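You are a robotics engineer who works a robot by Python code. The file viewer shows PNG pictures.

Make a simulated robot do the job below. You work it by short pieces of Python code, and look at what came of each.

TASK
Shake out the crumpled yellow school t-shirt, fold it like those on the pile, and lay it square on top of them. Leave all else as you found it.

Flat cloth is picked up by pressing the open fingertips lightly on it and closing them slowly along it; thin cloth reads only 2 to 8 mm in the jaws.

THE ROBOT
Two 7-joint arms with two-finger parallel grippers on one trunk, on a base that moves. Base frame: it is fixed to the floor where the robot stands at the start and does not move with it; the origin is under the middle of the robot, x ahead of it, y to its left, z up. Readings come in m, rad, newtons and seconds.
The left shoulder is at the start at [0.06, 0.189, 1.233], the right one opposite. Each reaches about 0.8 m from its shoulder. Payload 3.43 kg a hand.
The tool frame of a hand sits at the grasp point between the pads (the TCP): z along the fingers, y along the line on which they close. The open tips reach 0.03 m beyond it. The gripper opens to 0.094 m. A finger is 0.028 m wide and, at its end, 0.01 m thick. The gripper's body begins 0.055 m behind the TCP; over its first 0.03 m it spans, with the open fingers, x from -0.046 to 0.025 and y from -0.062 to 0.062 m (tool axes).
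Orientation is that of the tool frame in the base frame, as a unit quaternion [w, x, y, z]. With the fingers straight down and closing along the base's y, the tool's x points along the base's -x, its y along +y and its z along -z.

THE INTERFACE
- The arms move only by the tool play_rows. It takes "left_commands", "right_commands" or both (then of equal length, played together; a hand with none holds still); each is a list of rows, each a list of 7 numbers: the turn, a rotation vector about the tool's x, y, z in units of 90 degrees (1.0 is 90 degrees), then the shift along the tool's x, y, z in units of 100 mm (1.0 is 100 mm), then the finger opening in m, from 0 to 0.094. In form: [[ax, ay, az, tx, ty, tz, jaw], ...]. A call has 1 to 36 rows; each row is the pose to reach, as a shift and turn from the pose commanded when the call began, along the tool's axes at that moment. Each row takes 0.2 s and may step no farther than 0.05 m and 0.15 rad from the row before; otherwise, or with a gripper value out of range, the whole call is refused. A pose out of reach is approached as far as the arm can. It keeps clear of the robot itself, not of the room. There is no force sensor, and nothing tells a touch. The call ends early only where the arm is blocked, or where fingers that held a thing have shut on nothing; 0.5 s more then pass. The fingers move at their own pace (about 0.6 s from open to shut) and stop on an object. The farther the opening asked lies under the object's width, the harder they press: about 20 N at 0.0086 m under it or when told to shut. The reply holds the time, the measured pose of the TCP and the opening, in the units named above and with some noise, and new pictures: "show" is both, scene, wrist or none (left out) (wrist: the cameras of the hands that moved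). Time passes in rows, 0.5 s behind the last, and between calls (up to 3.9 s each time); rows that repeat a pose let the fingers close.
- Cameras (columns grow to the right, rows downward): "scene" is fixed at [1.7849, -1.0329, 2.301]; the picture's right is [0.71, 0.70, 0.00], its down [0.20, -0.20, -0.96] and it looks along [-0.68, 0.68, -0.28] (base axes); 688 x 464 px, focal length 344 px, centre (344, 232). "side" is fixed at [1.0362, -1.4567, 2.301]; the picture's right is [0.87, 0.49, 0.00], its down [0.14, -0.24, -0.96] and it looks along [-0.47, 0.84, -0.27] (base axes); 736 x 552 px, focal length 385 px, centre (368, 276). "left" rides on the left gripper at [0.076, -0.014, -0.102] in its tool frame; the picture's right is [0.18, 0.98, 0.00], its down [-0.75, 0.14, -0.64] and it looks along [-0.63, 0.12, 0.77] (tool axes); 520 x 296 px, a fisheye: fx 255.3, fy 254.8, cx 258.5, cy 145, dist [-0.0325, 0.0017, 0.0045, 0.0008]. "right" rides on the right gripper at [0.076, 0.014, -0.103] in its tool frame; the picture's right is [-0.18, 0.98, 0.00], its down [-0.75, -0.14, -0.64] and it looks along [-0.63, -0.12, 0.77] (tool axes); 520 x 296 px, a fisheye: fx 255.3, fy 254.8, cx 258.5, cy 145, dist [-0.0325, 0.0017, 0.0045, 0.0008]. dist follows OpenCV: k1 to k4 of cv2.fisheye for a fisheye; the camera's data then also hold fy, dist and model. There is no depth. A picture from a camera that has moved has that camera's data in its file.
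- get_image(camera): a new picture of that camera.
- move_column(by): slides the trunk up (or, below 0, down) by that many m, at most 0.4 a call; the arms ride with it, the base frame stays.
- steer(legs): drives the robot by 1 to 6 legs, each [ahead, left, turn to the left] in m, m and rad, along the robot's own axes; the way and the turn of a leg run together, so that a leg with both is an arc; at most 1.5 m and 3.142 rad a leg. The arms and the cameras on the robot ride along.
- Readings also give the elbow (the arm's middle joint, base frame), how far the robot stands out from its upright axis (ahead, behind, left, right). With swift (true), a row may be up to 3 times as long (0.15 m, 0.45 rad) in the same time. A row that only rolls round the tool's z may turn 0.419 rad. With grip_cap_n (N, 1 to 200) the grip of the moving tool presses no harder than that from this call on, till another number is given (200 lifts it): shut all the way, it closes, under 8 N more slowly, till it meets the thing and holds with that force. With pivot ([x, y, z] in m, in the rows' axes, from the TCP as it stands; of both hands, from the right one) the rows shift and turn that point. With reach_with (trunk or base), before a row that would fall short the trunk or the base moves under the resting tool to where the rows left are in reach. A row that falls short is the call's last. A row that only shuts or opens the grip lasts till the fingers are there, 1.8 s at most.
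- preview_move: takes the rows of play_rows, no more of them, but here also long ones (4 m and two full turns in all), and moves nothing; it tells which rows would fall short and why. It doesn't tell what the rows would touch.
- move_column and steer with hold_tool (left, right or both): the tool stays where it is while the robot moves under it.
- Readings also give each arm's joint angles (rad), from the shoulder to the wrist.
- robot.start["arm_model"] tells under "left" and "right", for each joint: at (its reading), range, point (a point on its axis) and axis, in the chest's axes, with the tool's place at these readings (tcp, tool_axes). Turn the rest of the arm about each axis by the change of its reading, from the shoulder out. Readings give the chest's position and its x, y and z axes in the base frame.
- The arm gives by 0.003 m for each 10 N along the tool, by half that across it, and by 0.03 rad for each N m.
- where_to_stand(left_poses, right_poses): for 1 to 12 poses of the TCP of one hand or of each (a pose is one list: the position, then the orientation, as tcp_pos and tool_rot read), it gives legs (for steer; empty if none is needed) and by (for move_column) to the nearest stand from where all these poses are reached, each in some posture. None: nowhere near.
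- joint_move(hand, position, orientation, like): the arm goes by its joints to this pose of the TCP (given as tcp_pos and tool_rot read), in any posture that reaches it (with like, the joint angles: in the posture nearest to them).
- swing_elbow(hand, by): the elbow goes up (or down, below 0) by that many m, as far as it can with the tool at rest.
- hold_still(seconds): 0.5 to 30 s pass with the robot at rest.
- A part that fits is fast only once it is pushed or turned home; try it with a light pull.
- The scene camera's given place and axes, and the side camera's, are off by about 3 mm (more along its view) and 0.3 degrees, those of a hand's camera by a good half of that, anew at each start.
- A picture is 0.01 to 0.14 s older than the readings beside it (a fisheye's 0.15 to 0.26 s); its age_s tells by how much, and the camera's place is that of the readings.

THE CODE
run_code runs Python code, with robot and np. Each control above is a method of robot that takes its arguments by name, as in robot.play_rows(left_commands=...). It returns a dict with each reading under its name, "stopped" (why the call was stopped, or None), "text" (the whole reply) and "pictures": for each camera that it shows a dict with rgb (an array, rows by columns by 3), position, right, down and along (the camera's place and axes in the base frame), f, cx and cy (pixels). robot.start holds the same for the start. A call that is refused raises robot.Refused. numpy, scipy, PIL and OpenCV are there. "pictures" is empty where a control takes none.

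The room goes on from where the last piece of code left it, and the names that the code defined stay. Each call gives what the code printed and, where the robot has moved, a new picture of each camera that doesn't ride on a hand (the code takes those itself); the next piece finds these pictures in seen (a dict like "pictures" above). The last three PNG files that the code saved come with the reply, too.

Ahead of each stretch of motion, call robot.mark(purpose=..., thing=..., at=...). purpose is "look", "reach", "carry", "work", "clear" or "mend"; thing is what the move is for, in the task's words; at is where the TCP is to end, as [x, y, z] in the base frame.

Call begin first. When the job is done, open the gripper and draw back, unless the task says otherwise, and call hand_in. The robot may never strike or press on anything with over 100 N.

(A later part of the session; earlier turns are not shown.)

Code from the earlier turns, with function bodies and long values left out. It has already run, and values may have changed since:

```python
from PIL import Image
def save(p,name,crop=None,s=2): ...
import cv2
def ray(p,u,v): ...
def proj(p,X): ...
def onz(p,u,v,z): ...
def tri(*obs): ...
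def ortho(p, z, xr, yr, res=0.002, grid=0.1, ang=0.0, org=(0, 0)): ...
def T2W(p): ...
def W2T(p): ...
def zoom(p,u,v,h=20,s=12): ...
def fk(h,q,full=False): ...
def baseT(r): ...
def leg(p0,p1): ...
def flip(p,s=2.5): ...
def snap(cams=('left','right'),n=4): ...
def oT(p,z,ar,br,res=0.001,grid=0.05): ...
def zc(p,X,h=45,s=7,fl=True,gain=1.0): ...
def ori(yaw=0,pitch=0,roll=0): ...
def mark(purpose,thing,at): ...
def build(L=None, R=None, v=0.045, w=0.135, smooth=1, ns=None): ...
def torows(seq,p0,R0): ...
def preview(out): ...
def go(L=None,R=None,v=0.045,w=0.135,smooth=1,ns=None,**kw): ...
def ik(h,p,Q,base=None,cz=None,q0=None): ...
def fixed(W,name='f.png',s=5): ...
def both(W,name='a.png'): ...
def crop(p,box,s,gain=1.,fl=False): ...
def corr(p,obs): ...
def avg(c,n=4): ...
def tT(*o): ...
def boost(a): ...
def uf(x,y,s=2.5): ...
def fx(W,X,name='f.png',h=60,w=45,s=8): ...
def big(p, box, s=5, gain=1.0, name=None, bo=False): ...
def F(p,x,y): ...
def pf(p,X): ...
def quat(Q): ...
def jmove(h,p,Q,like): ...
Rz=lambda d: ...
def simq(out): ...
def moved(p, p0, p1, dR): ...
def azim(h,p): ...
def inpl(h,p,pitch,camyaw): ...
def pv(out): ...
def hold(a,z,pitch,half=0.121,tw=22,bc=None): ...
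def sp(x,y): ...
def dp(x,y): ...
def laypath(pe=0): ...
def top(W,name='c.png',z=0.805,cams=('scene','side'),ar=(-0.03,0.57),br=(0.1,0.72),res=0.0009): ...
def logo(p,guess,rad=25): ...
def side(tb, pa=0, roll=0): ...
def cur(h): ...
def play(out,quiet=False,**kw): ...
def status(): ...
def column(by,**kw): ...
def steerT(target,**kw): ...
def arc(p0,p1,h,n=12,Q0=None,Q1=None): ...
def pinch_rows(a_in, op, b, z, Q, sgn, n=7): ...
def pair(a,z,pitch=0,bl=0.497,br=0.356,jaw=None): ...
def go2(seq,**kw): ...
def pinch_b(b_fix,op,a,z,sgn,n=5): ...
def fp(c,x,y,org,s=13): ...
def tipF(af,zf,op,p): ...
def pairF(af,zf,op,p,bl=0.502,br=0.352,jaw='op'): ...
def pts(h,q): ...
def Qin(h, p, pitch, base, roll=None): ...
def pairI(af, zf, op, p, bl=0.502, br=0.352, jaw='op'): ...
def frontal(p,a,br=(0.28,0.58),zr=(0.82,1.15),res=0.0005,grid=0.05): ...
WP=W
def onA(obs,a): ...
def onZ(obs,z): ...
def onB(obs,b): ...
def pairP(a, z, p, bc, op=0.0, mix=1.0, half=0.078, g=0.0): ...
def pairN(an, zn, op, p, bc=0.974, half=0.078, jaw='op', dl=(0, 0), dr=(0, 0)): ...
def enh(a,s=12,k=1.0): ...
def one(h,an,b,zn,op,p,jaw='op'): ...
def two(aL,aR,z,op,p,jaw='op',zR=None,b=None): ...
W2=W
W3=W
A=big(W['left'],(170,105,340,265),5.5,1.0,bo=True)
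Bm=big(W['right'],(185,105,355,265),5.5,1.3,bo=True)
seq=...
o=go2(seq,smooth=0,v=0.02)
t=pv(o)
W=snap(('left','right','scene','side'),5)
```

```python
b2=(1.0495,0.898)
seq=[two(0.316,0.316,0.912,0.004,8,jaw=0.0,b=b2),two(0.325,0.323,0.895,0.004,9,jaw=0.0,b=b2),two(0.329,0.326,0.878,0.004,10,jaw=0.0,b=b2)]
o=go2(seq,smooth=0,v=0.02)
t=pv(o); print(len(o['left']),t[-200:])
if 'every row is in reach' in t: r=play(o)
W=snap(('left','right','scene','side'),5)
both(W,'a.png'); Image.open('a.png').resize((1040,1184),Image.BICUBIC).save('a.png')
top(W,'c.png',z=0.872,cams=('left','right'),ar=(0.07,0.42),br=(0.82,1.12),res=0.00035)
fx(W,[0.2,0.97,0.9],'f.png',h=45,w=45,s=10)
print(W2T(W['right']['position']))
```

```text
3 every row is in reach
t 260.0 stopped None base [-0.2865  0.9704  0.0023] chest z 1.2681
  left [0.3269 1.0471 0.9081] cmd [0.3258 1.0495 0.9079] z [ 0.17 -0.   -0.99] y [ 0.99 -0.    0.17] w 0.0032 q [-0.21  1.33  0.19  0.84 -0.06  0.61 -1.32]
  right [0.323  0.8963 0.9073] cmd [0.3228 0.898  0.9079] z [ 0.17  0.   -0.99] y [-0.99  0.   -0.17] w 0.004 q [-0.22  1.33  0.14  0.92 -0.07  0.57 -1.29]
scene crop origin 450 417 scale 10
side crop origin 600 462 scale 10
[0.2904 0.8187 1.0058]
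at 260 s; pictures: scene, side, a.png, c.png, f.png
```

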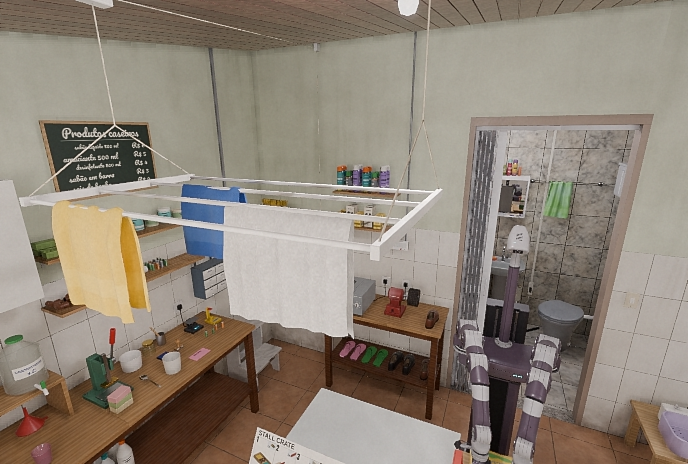

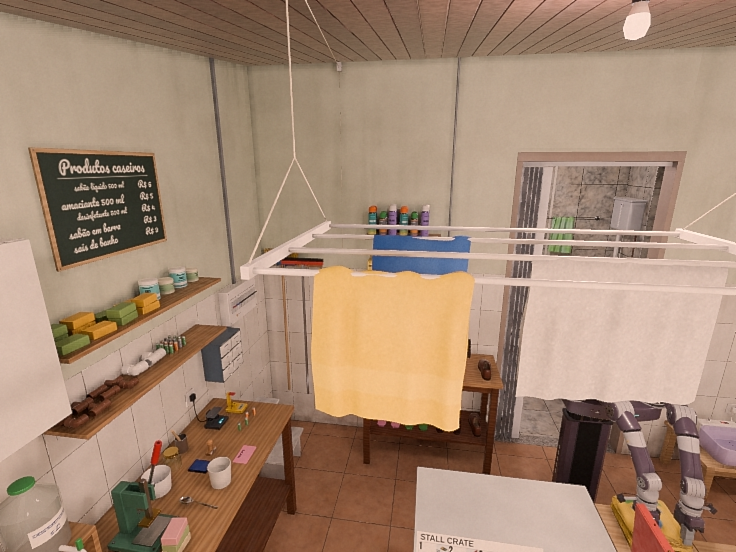

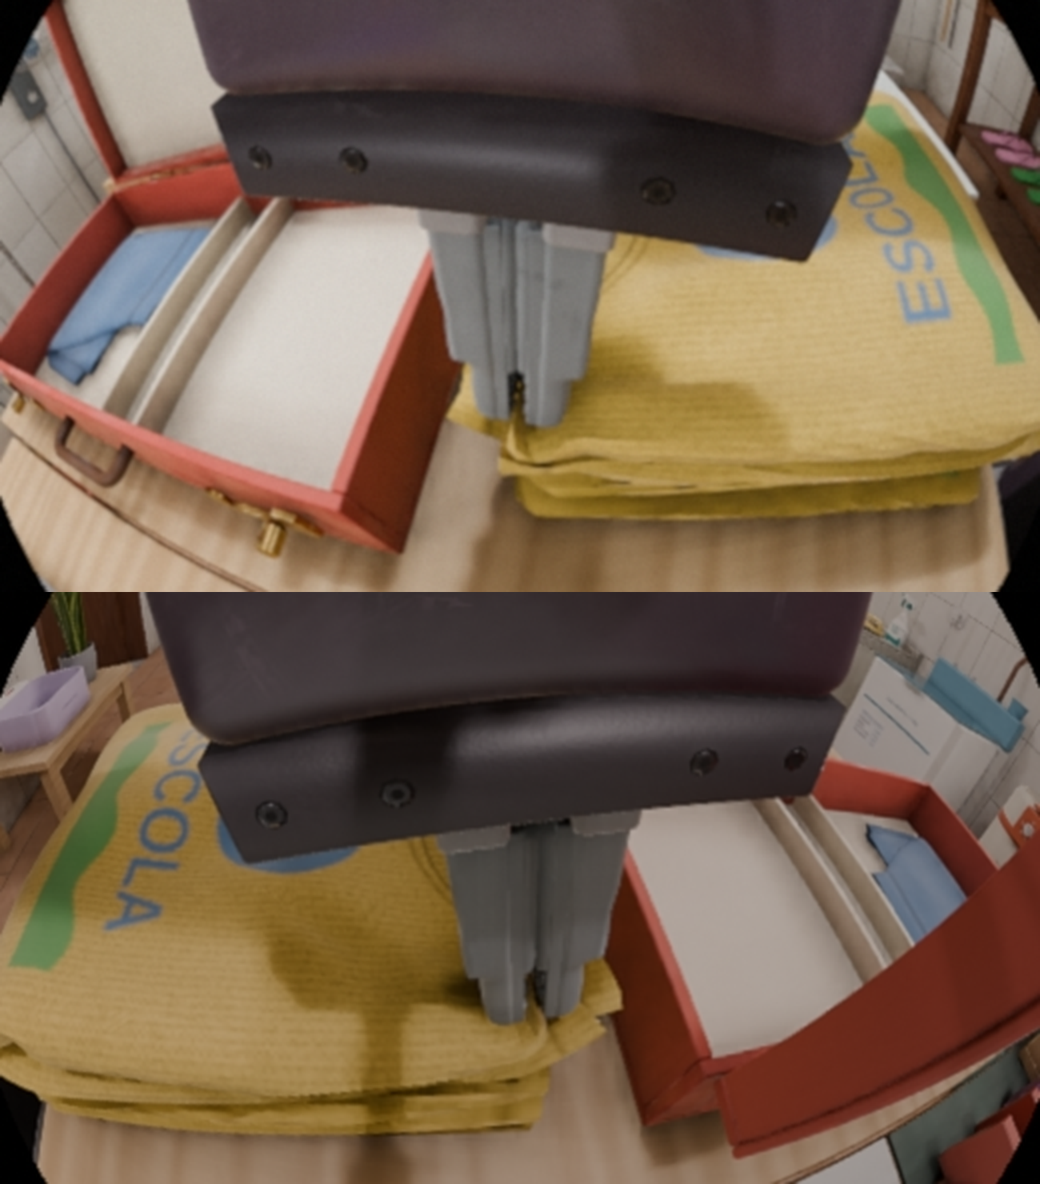

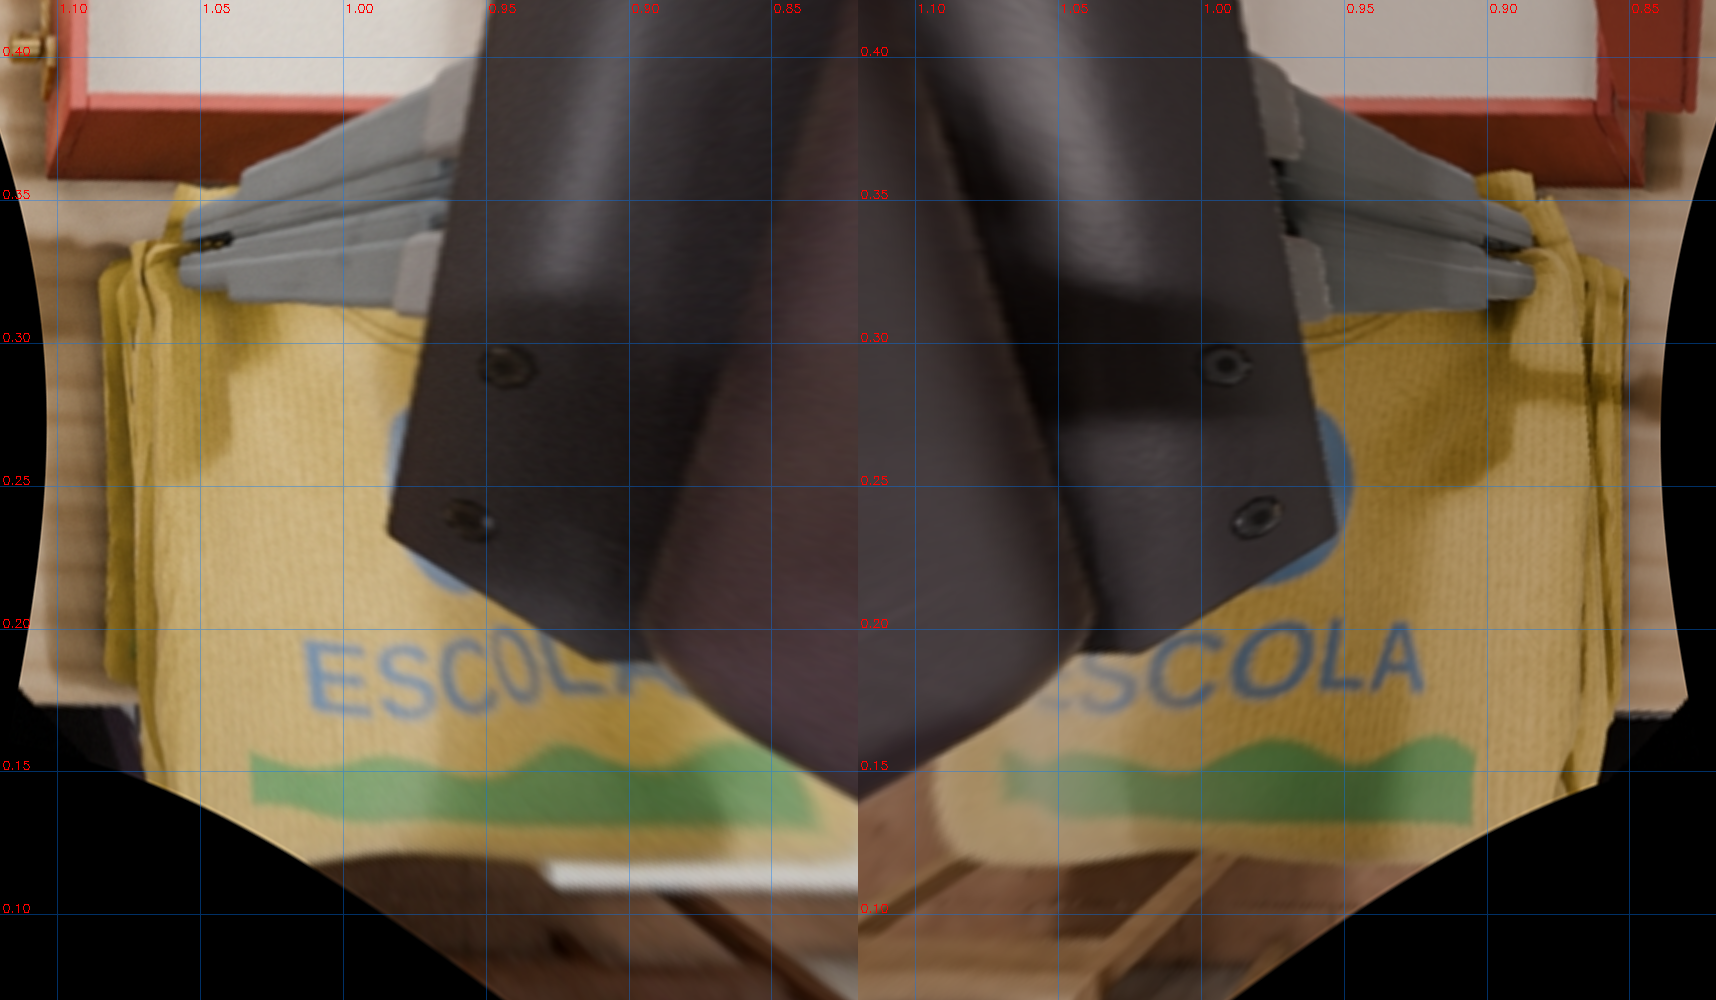

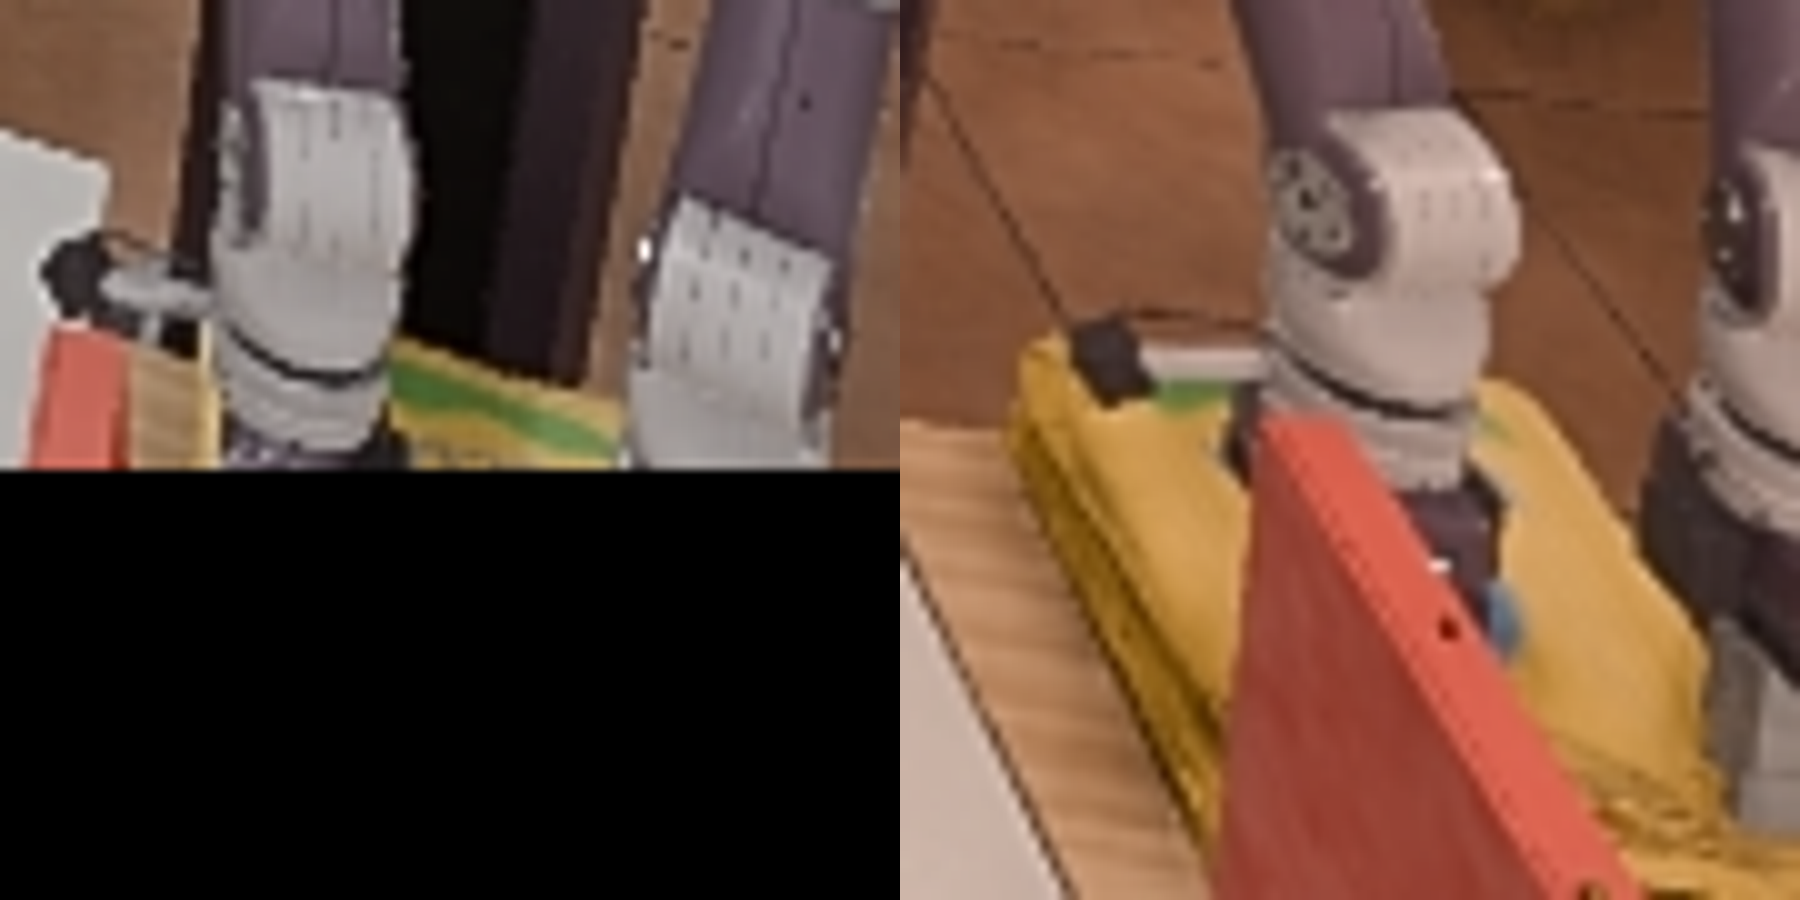

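```python
mark('clear','folded t-shirt on the pile',[0.20,1.085,1.06])
seq=[two(0.330,0.327,0.877,0.014,10,b=b2),two(0.332,0.329,0.877,0.024,10,b=b2),two(0.341,0.338,0.879,0.024,11,b=b2),two(0.344,0.341,0.895,0.026,12,b=b2),
     two(0.325,0.322,0.94,0.035,12,b=(1.055,0.894)),two(0.265,0.265,0.995,0.06,11,b=(1.07,0.878)),two(0.165,0.165,1.025,0.085,10,b=(1.085,0.858))]
o=go2(seq,smooth=0,v=0.04)
t=pv(o); print(len(o['left']),t[-200:]); print(np.round([x[0] for x in o['right']],3))
if 'every row is in reach' in t: r=play(o)
W=snap(('left','right','scene','side'),8); WF=W
both(W,'a.png'); Image.open('a.png').resize((1040,1184),Image.BICUBIC).save('a.png')
top(W,'c.png',z=0.878,cams=('left','right'),ar=(0.07,0.42),br=(0.82,1.12),res=0.00035)
fx(W,[0.2,0.97,0.9],'f.png',h=45,w=45,s=10)
```

```text
11 every row is in reach
[[0.329 0.898 0.908]
 [0.336 0.898 0.909]
 [0.344 0.898 0.911]
 [0.347 0.898 0.927]
 [0.34  0.896 0.95 ]
 [0.333 0.894 0.973]
 [0.311 0.886 1.002]
 [0.289 0.878 1.03 ]
 [0.26  0.871 1.041]
 [0.231 0.865 1.051]
 [0.202 0.858 1.062]]
t 263.6 stopped None base [-0.2865  0.9704  0.0023] chest z 1.2679
  left [0.2013 1.083  1.0629] cmd [0.2016 1.085  1.0619] z [ 0.18  0.   -0.98] y [ 0.98 -0.    0.18] w 0.0852 q [-0.19  0.49  0.45  1.63 -0.08  0.4  -1.32]
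  right [0.2017 0.8554 1.0614] cmd [0.2016 0.858  1.0619] z [ 0.17  0.   -0.98] y [-0.98  0.   -0.17] w 0.0856 q [-0.19  0.53  0.36  1.69 -0.08  0.38 -1.31]
scene crop origin 450 417 scale 10
side crop origin 600 462 scale 10
at 264 s; pictures: scene, side, a.png, c.png, f.png
```

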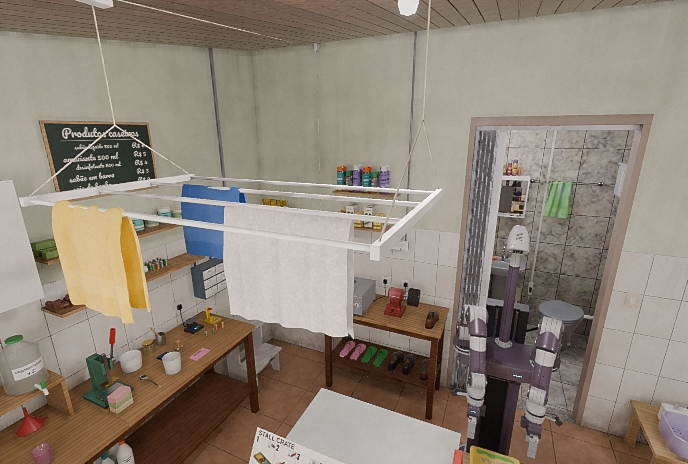

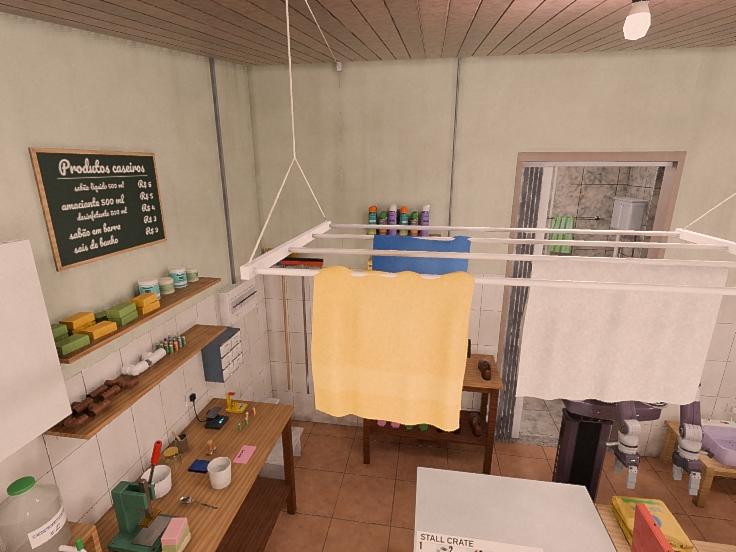

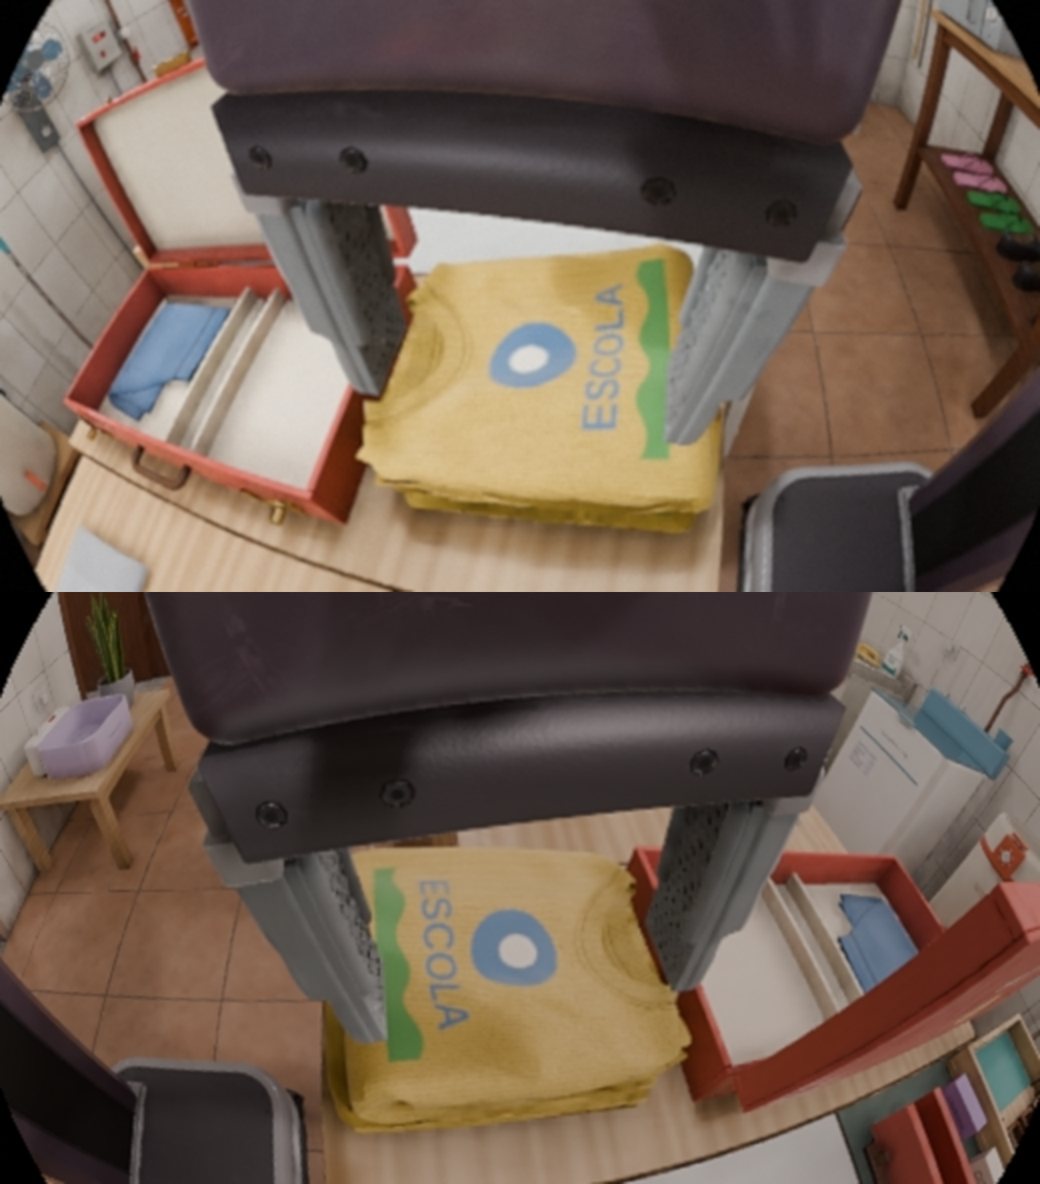

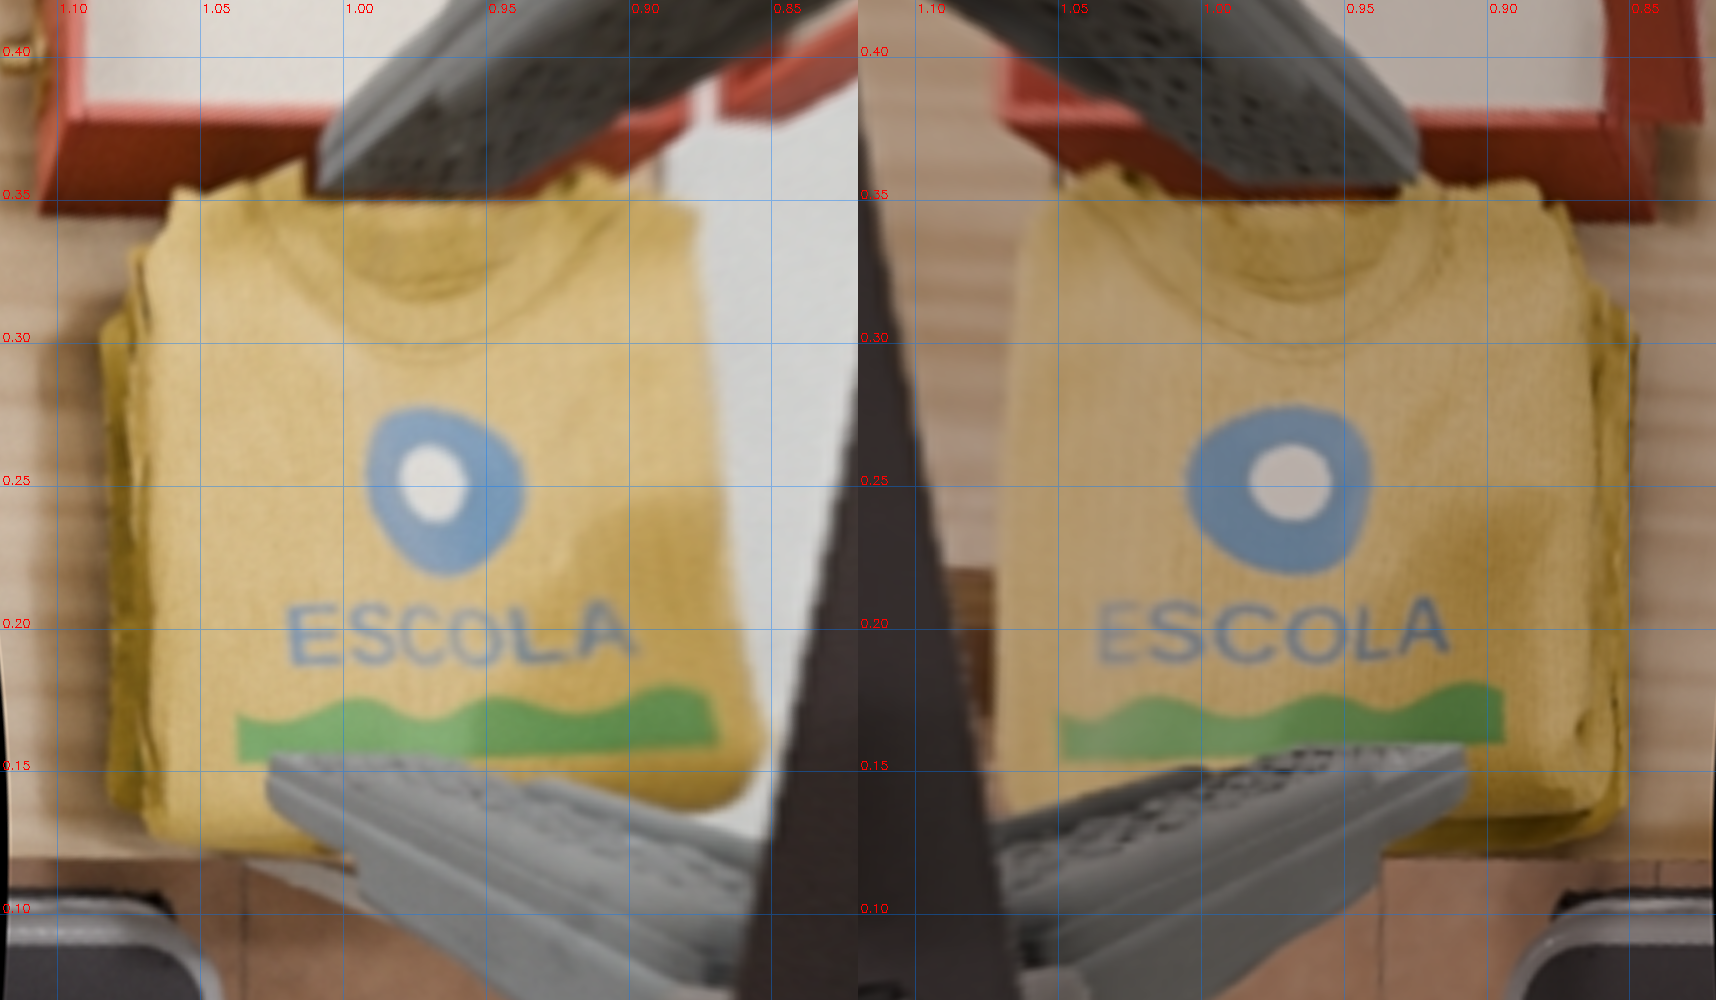

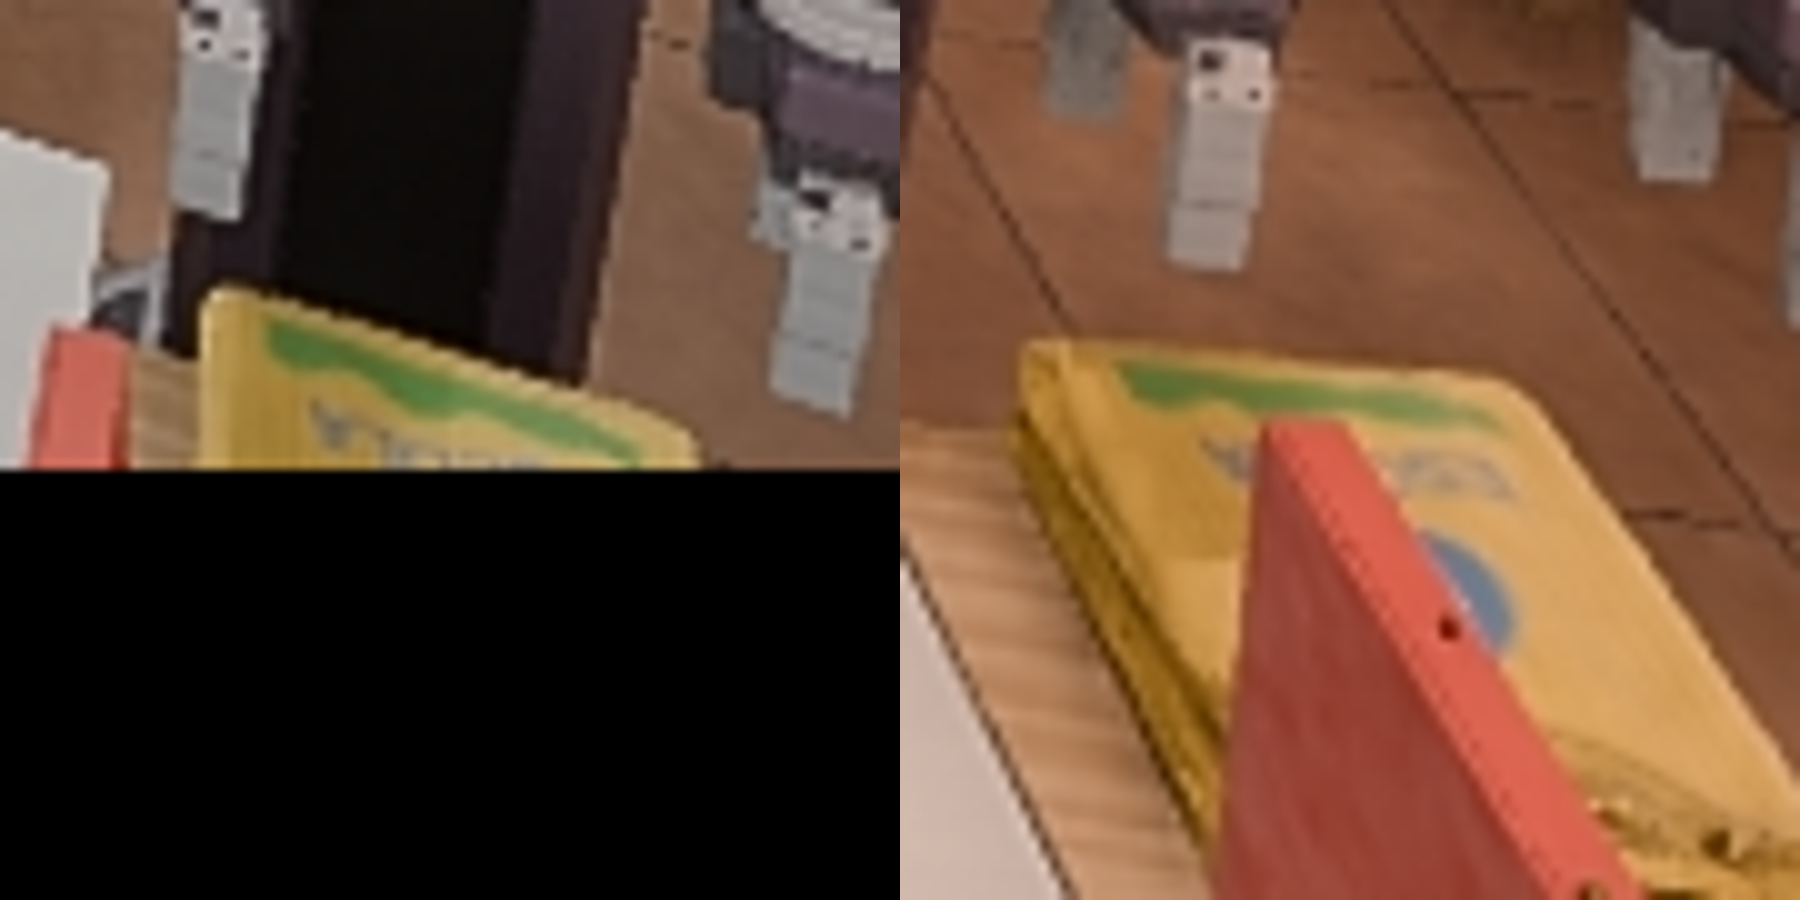

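```python
W=snap(('left','right','scene','side'),8)
A=big(W['left'],(150,110,380,280),4.2,1.0); Bm=big(W['right'],(140,115,370,285),4.2,1.25)
Image.fromarray(np.hstack([A,Bm])).save('a.png')
# box rim and the pile's lower layers, before and after
rows=[]
for X in (WP,W):
    rows.append(np.hstack([oT(X[c],0.86,(0.33,0.45),(0.80,1.12),0.0004,0.02) for c in ('left','right')]))
for X in (WP,W):
    rows.append(np.hstack([oT(X[c],0.80,(0.08,0.40),(0.80,1.12),0.0004,0.02)[::2] for c in ('left','right')]))
Image.fromarray(np.vstack(rows)).save('c.png')
S=robot.start['pictures']; out=[]
for c in ('scene','side'):
    a=S[c]['rgb'].astype(float); b=W[c]['rgb'].astype(float)
    d=np.abs(cv2.GaussianBlur(a,(0,0),1)-cv2.GaussianBlur(b*a.mean()/b.mean(),(0,0),1)).max(2)
    im=W[c]['rgb'].copy(); im[d>22]=(255,0,255); out.append(np.pad(im,((0,552-im.shape[0]),(0,0),(0,0))))
Image.fromarray(np.hstack(out)).save('d.png')
```

```text
at 264 s; pictures: a.png, c.png, d.png
```

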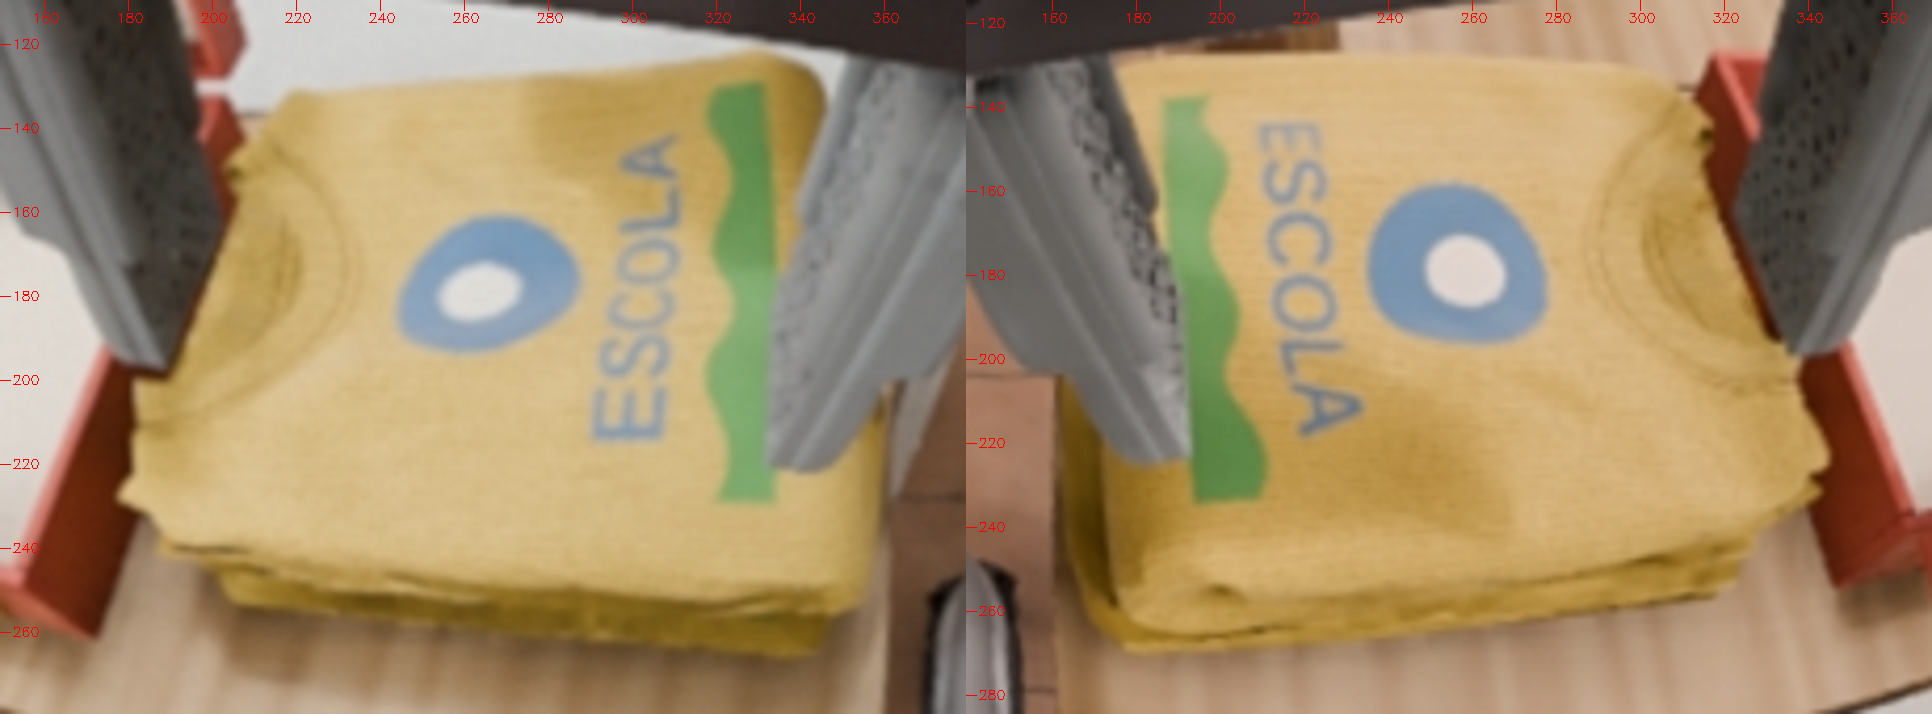

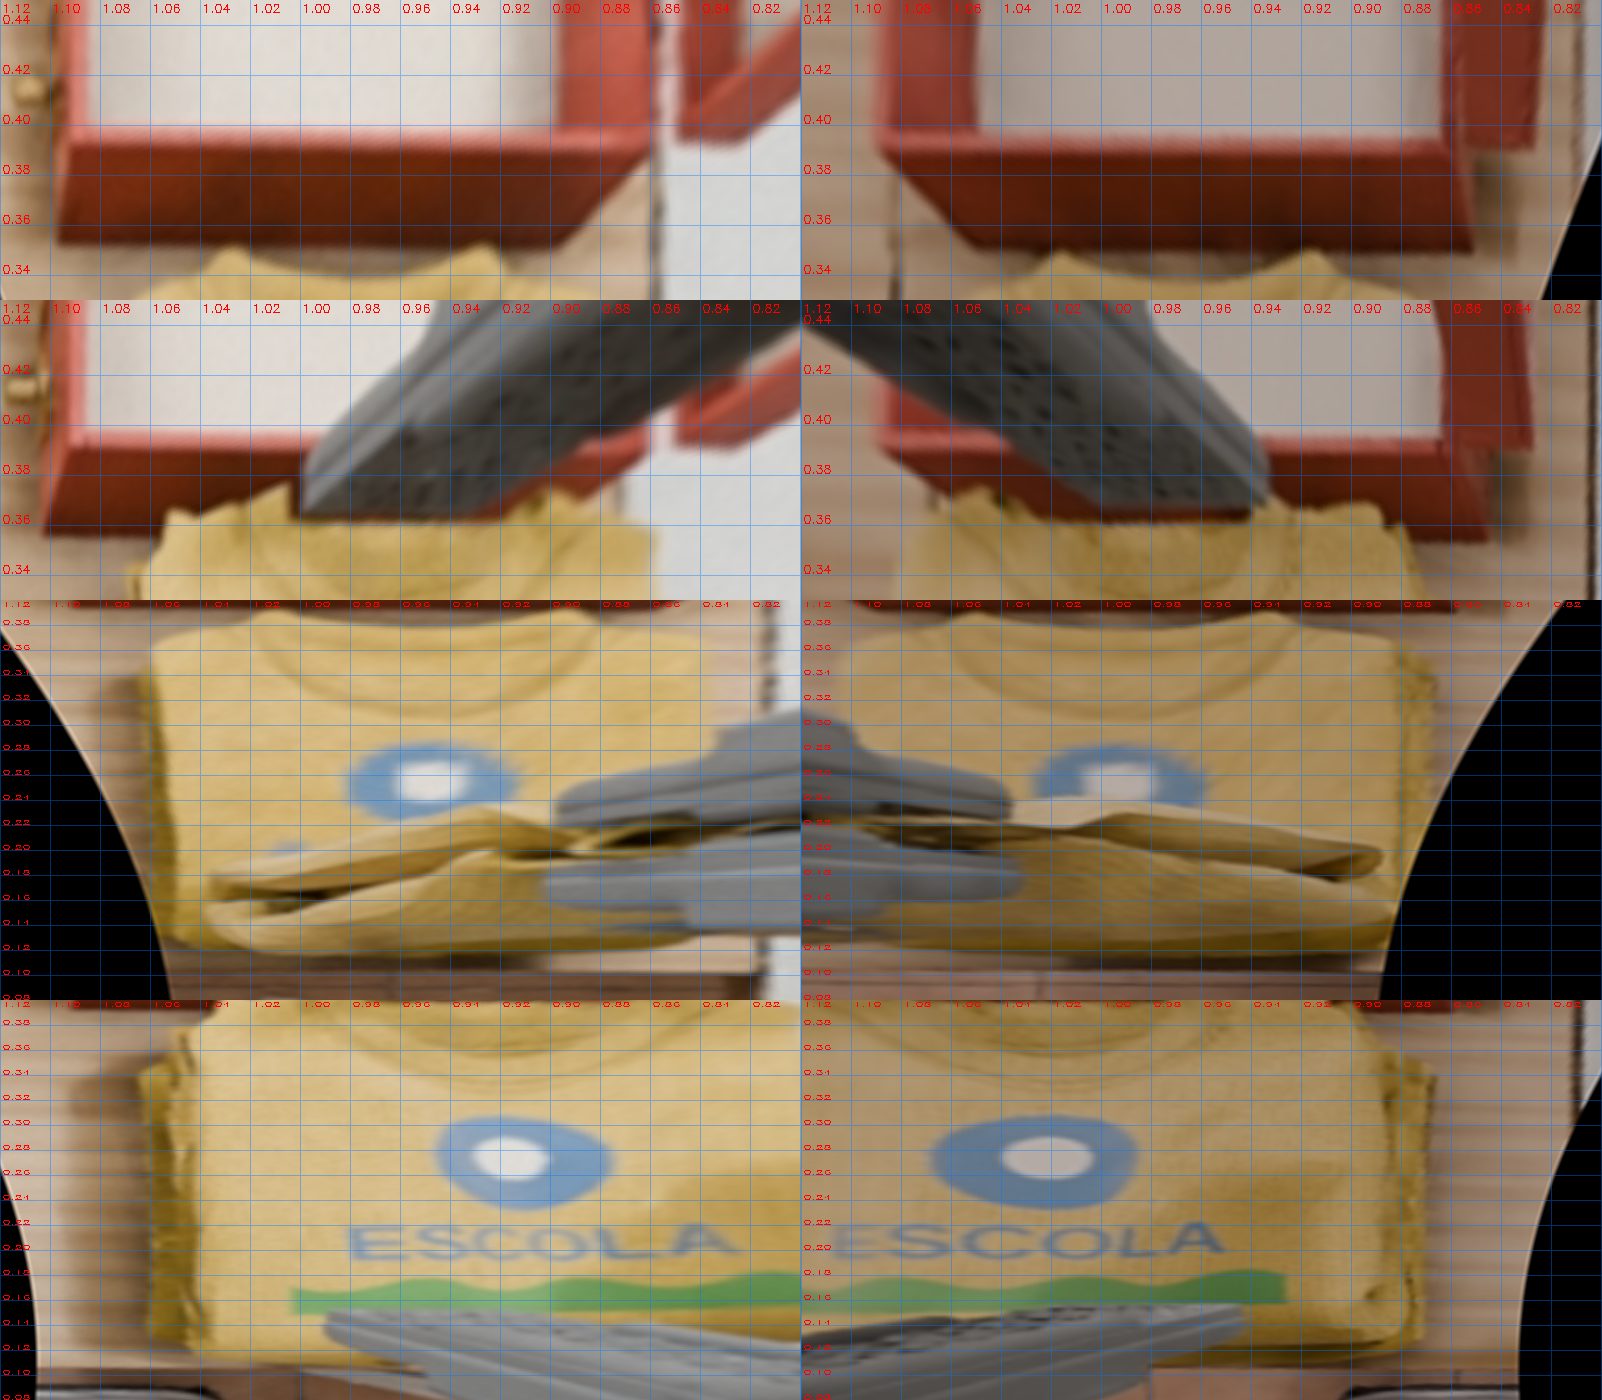

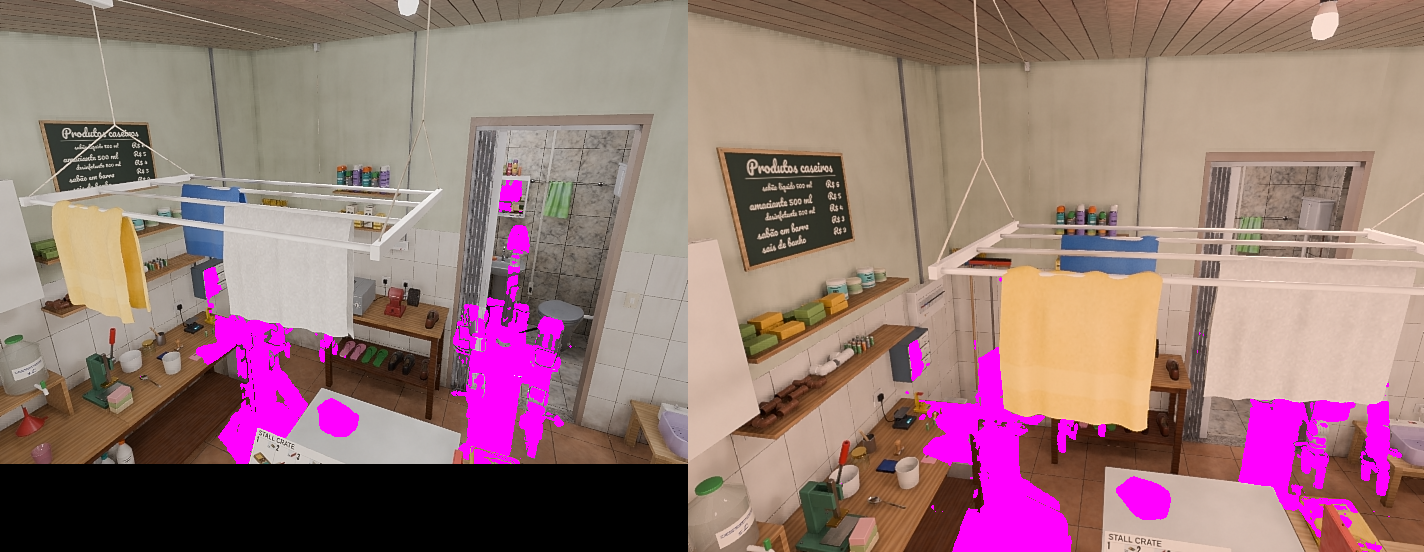

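Request:
hand_in()

```text
Handed in.
```

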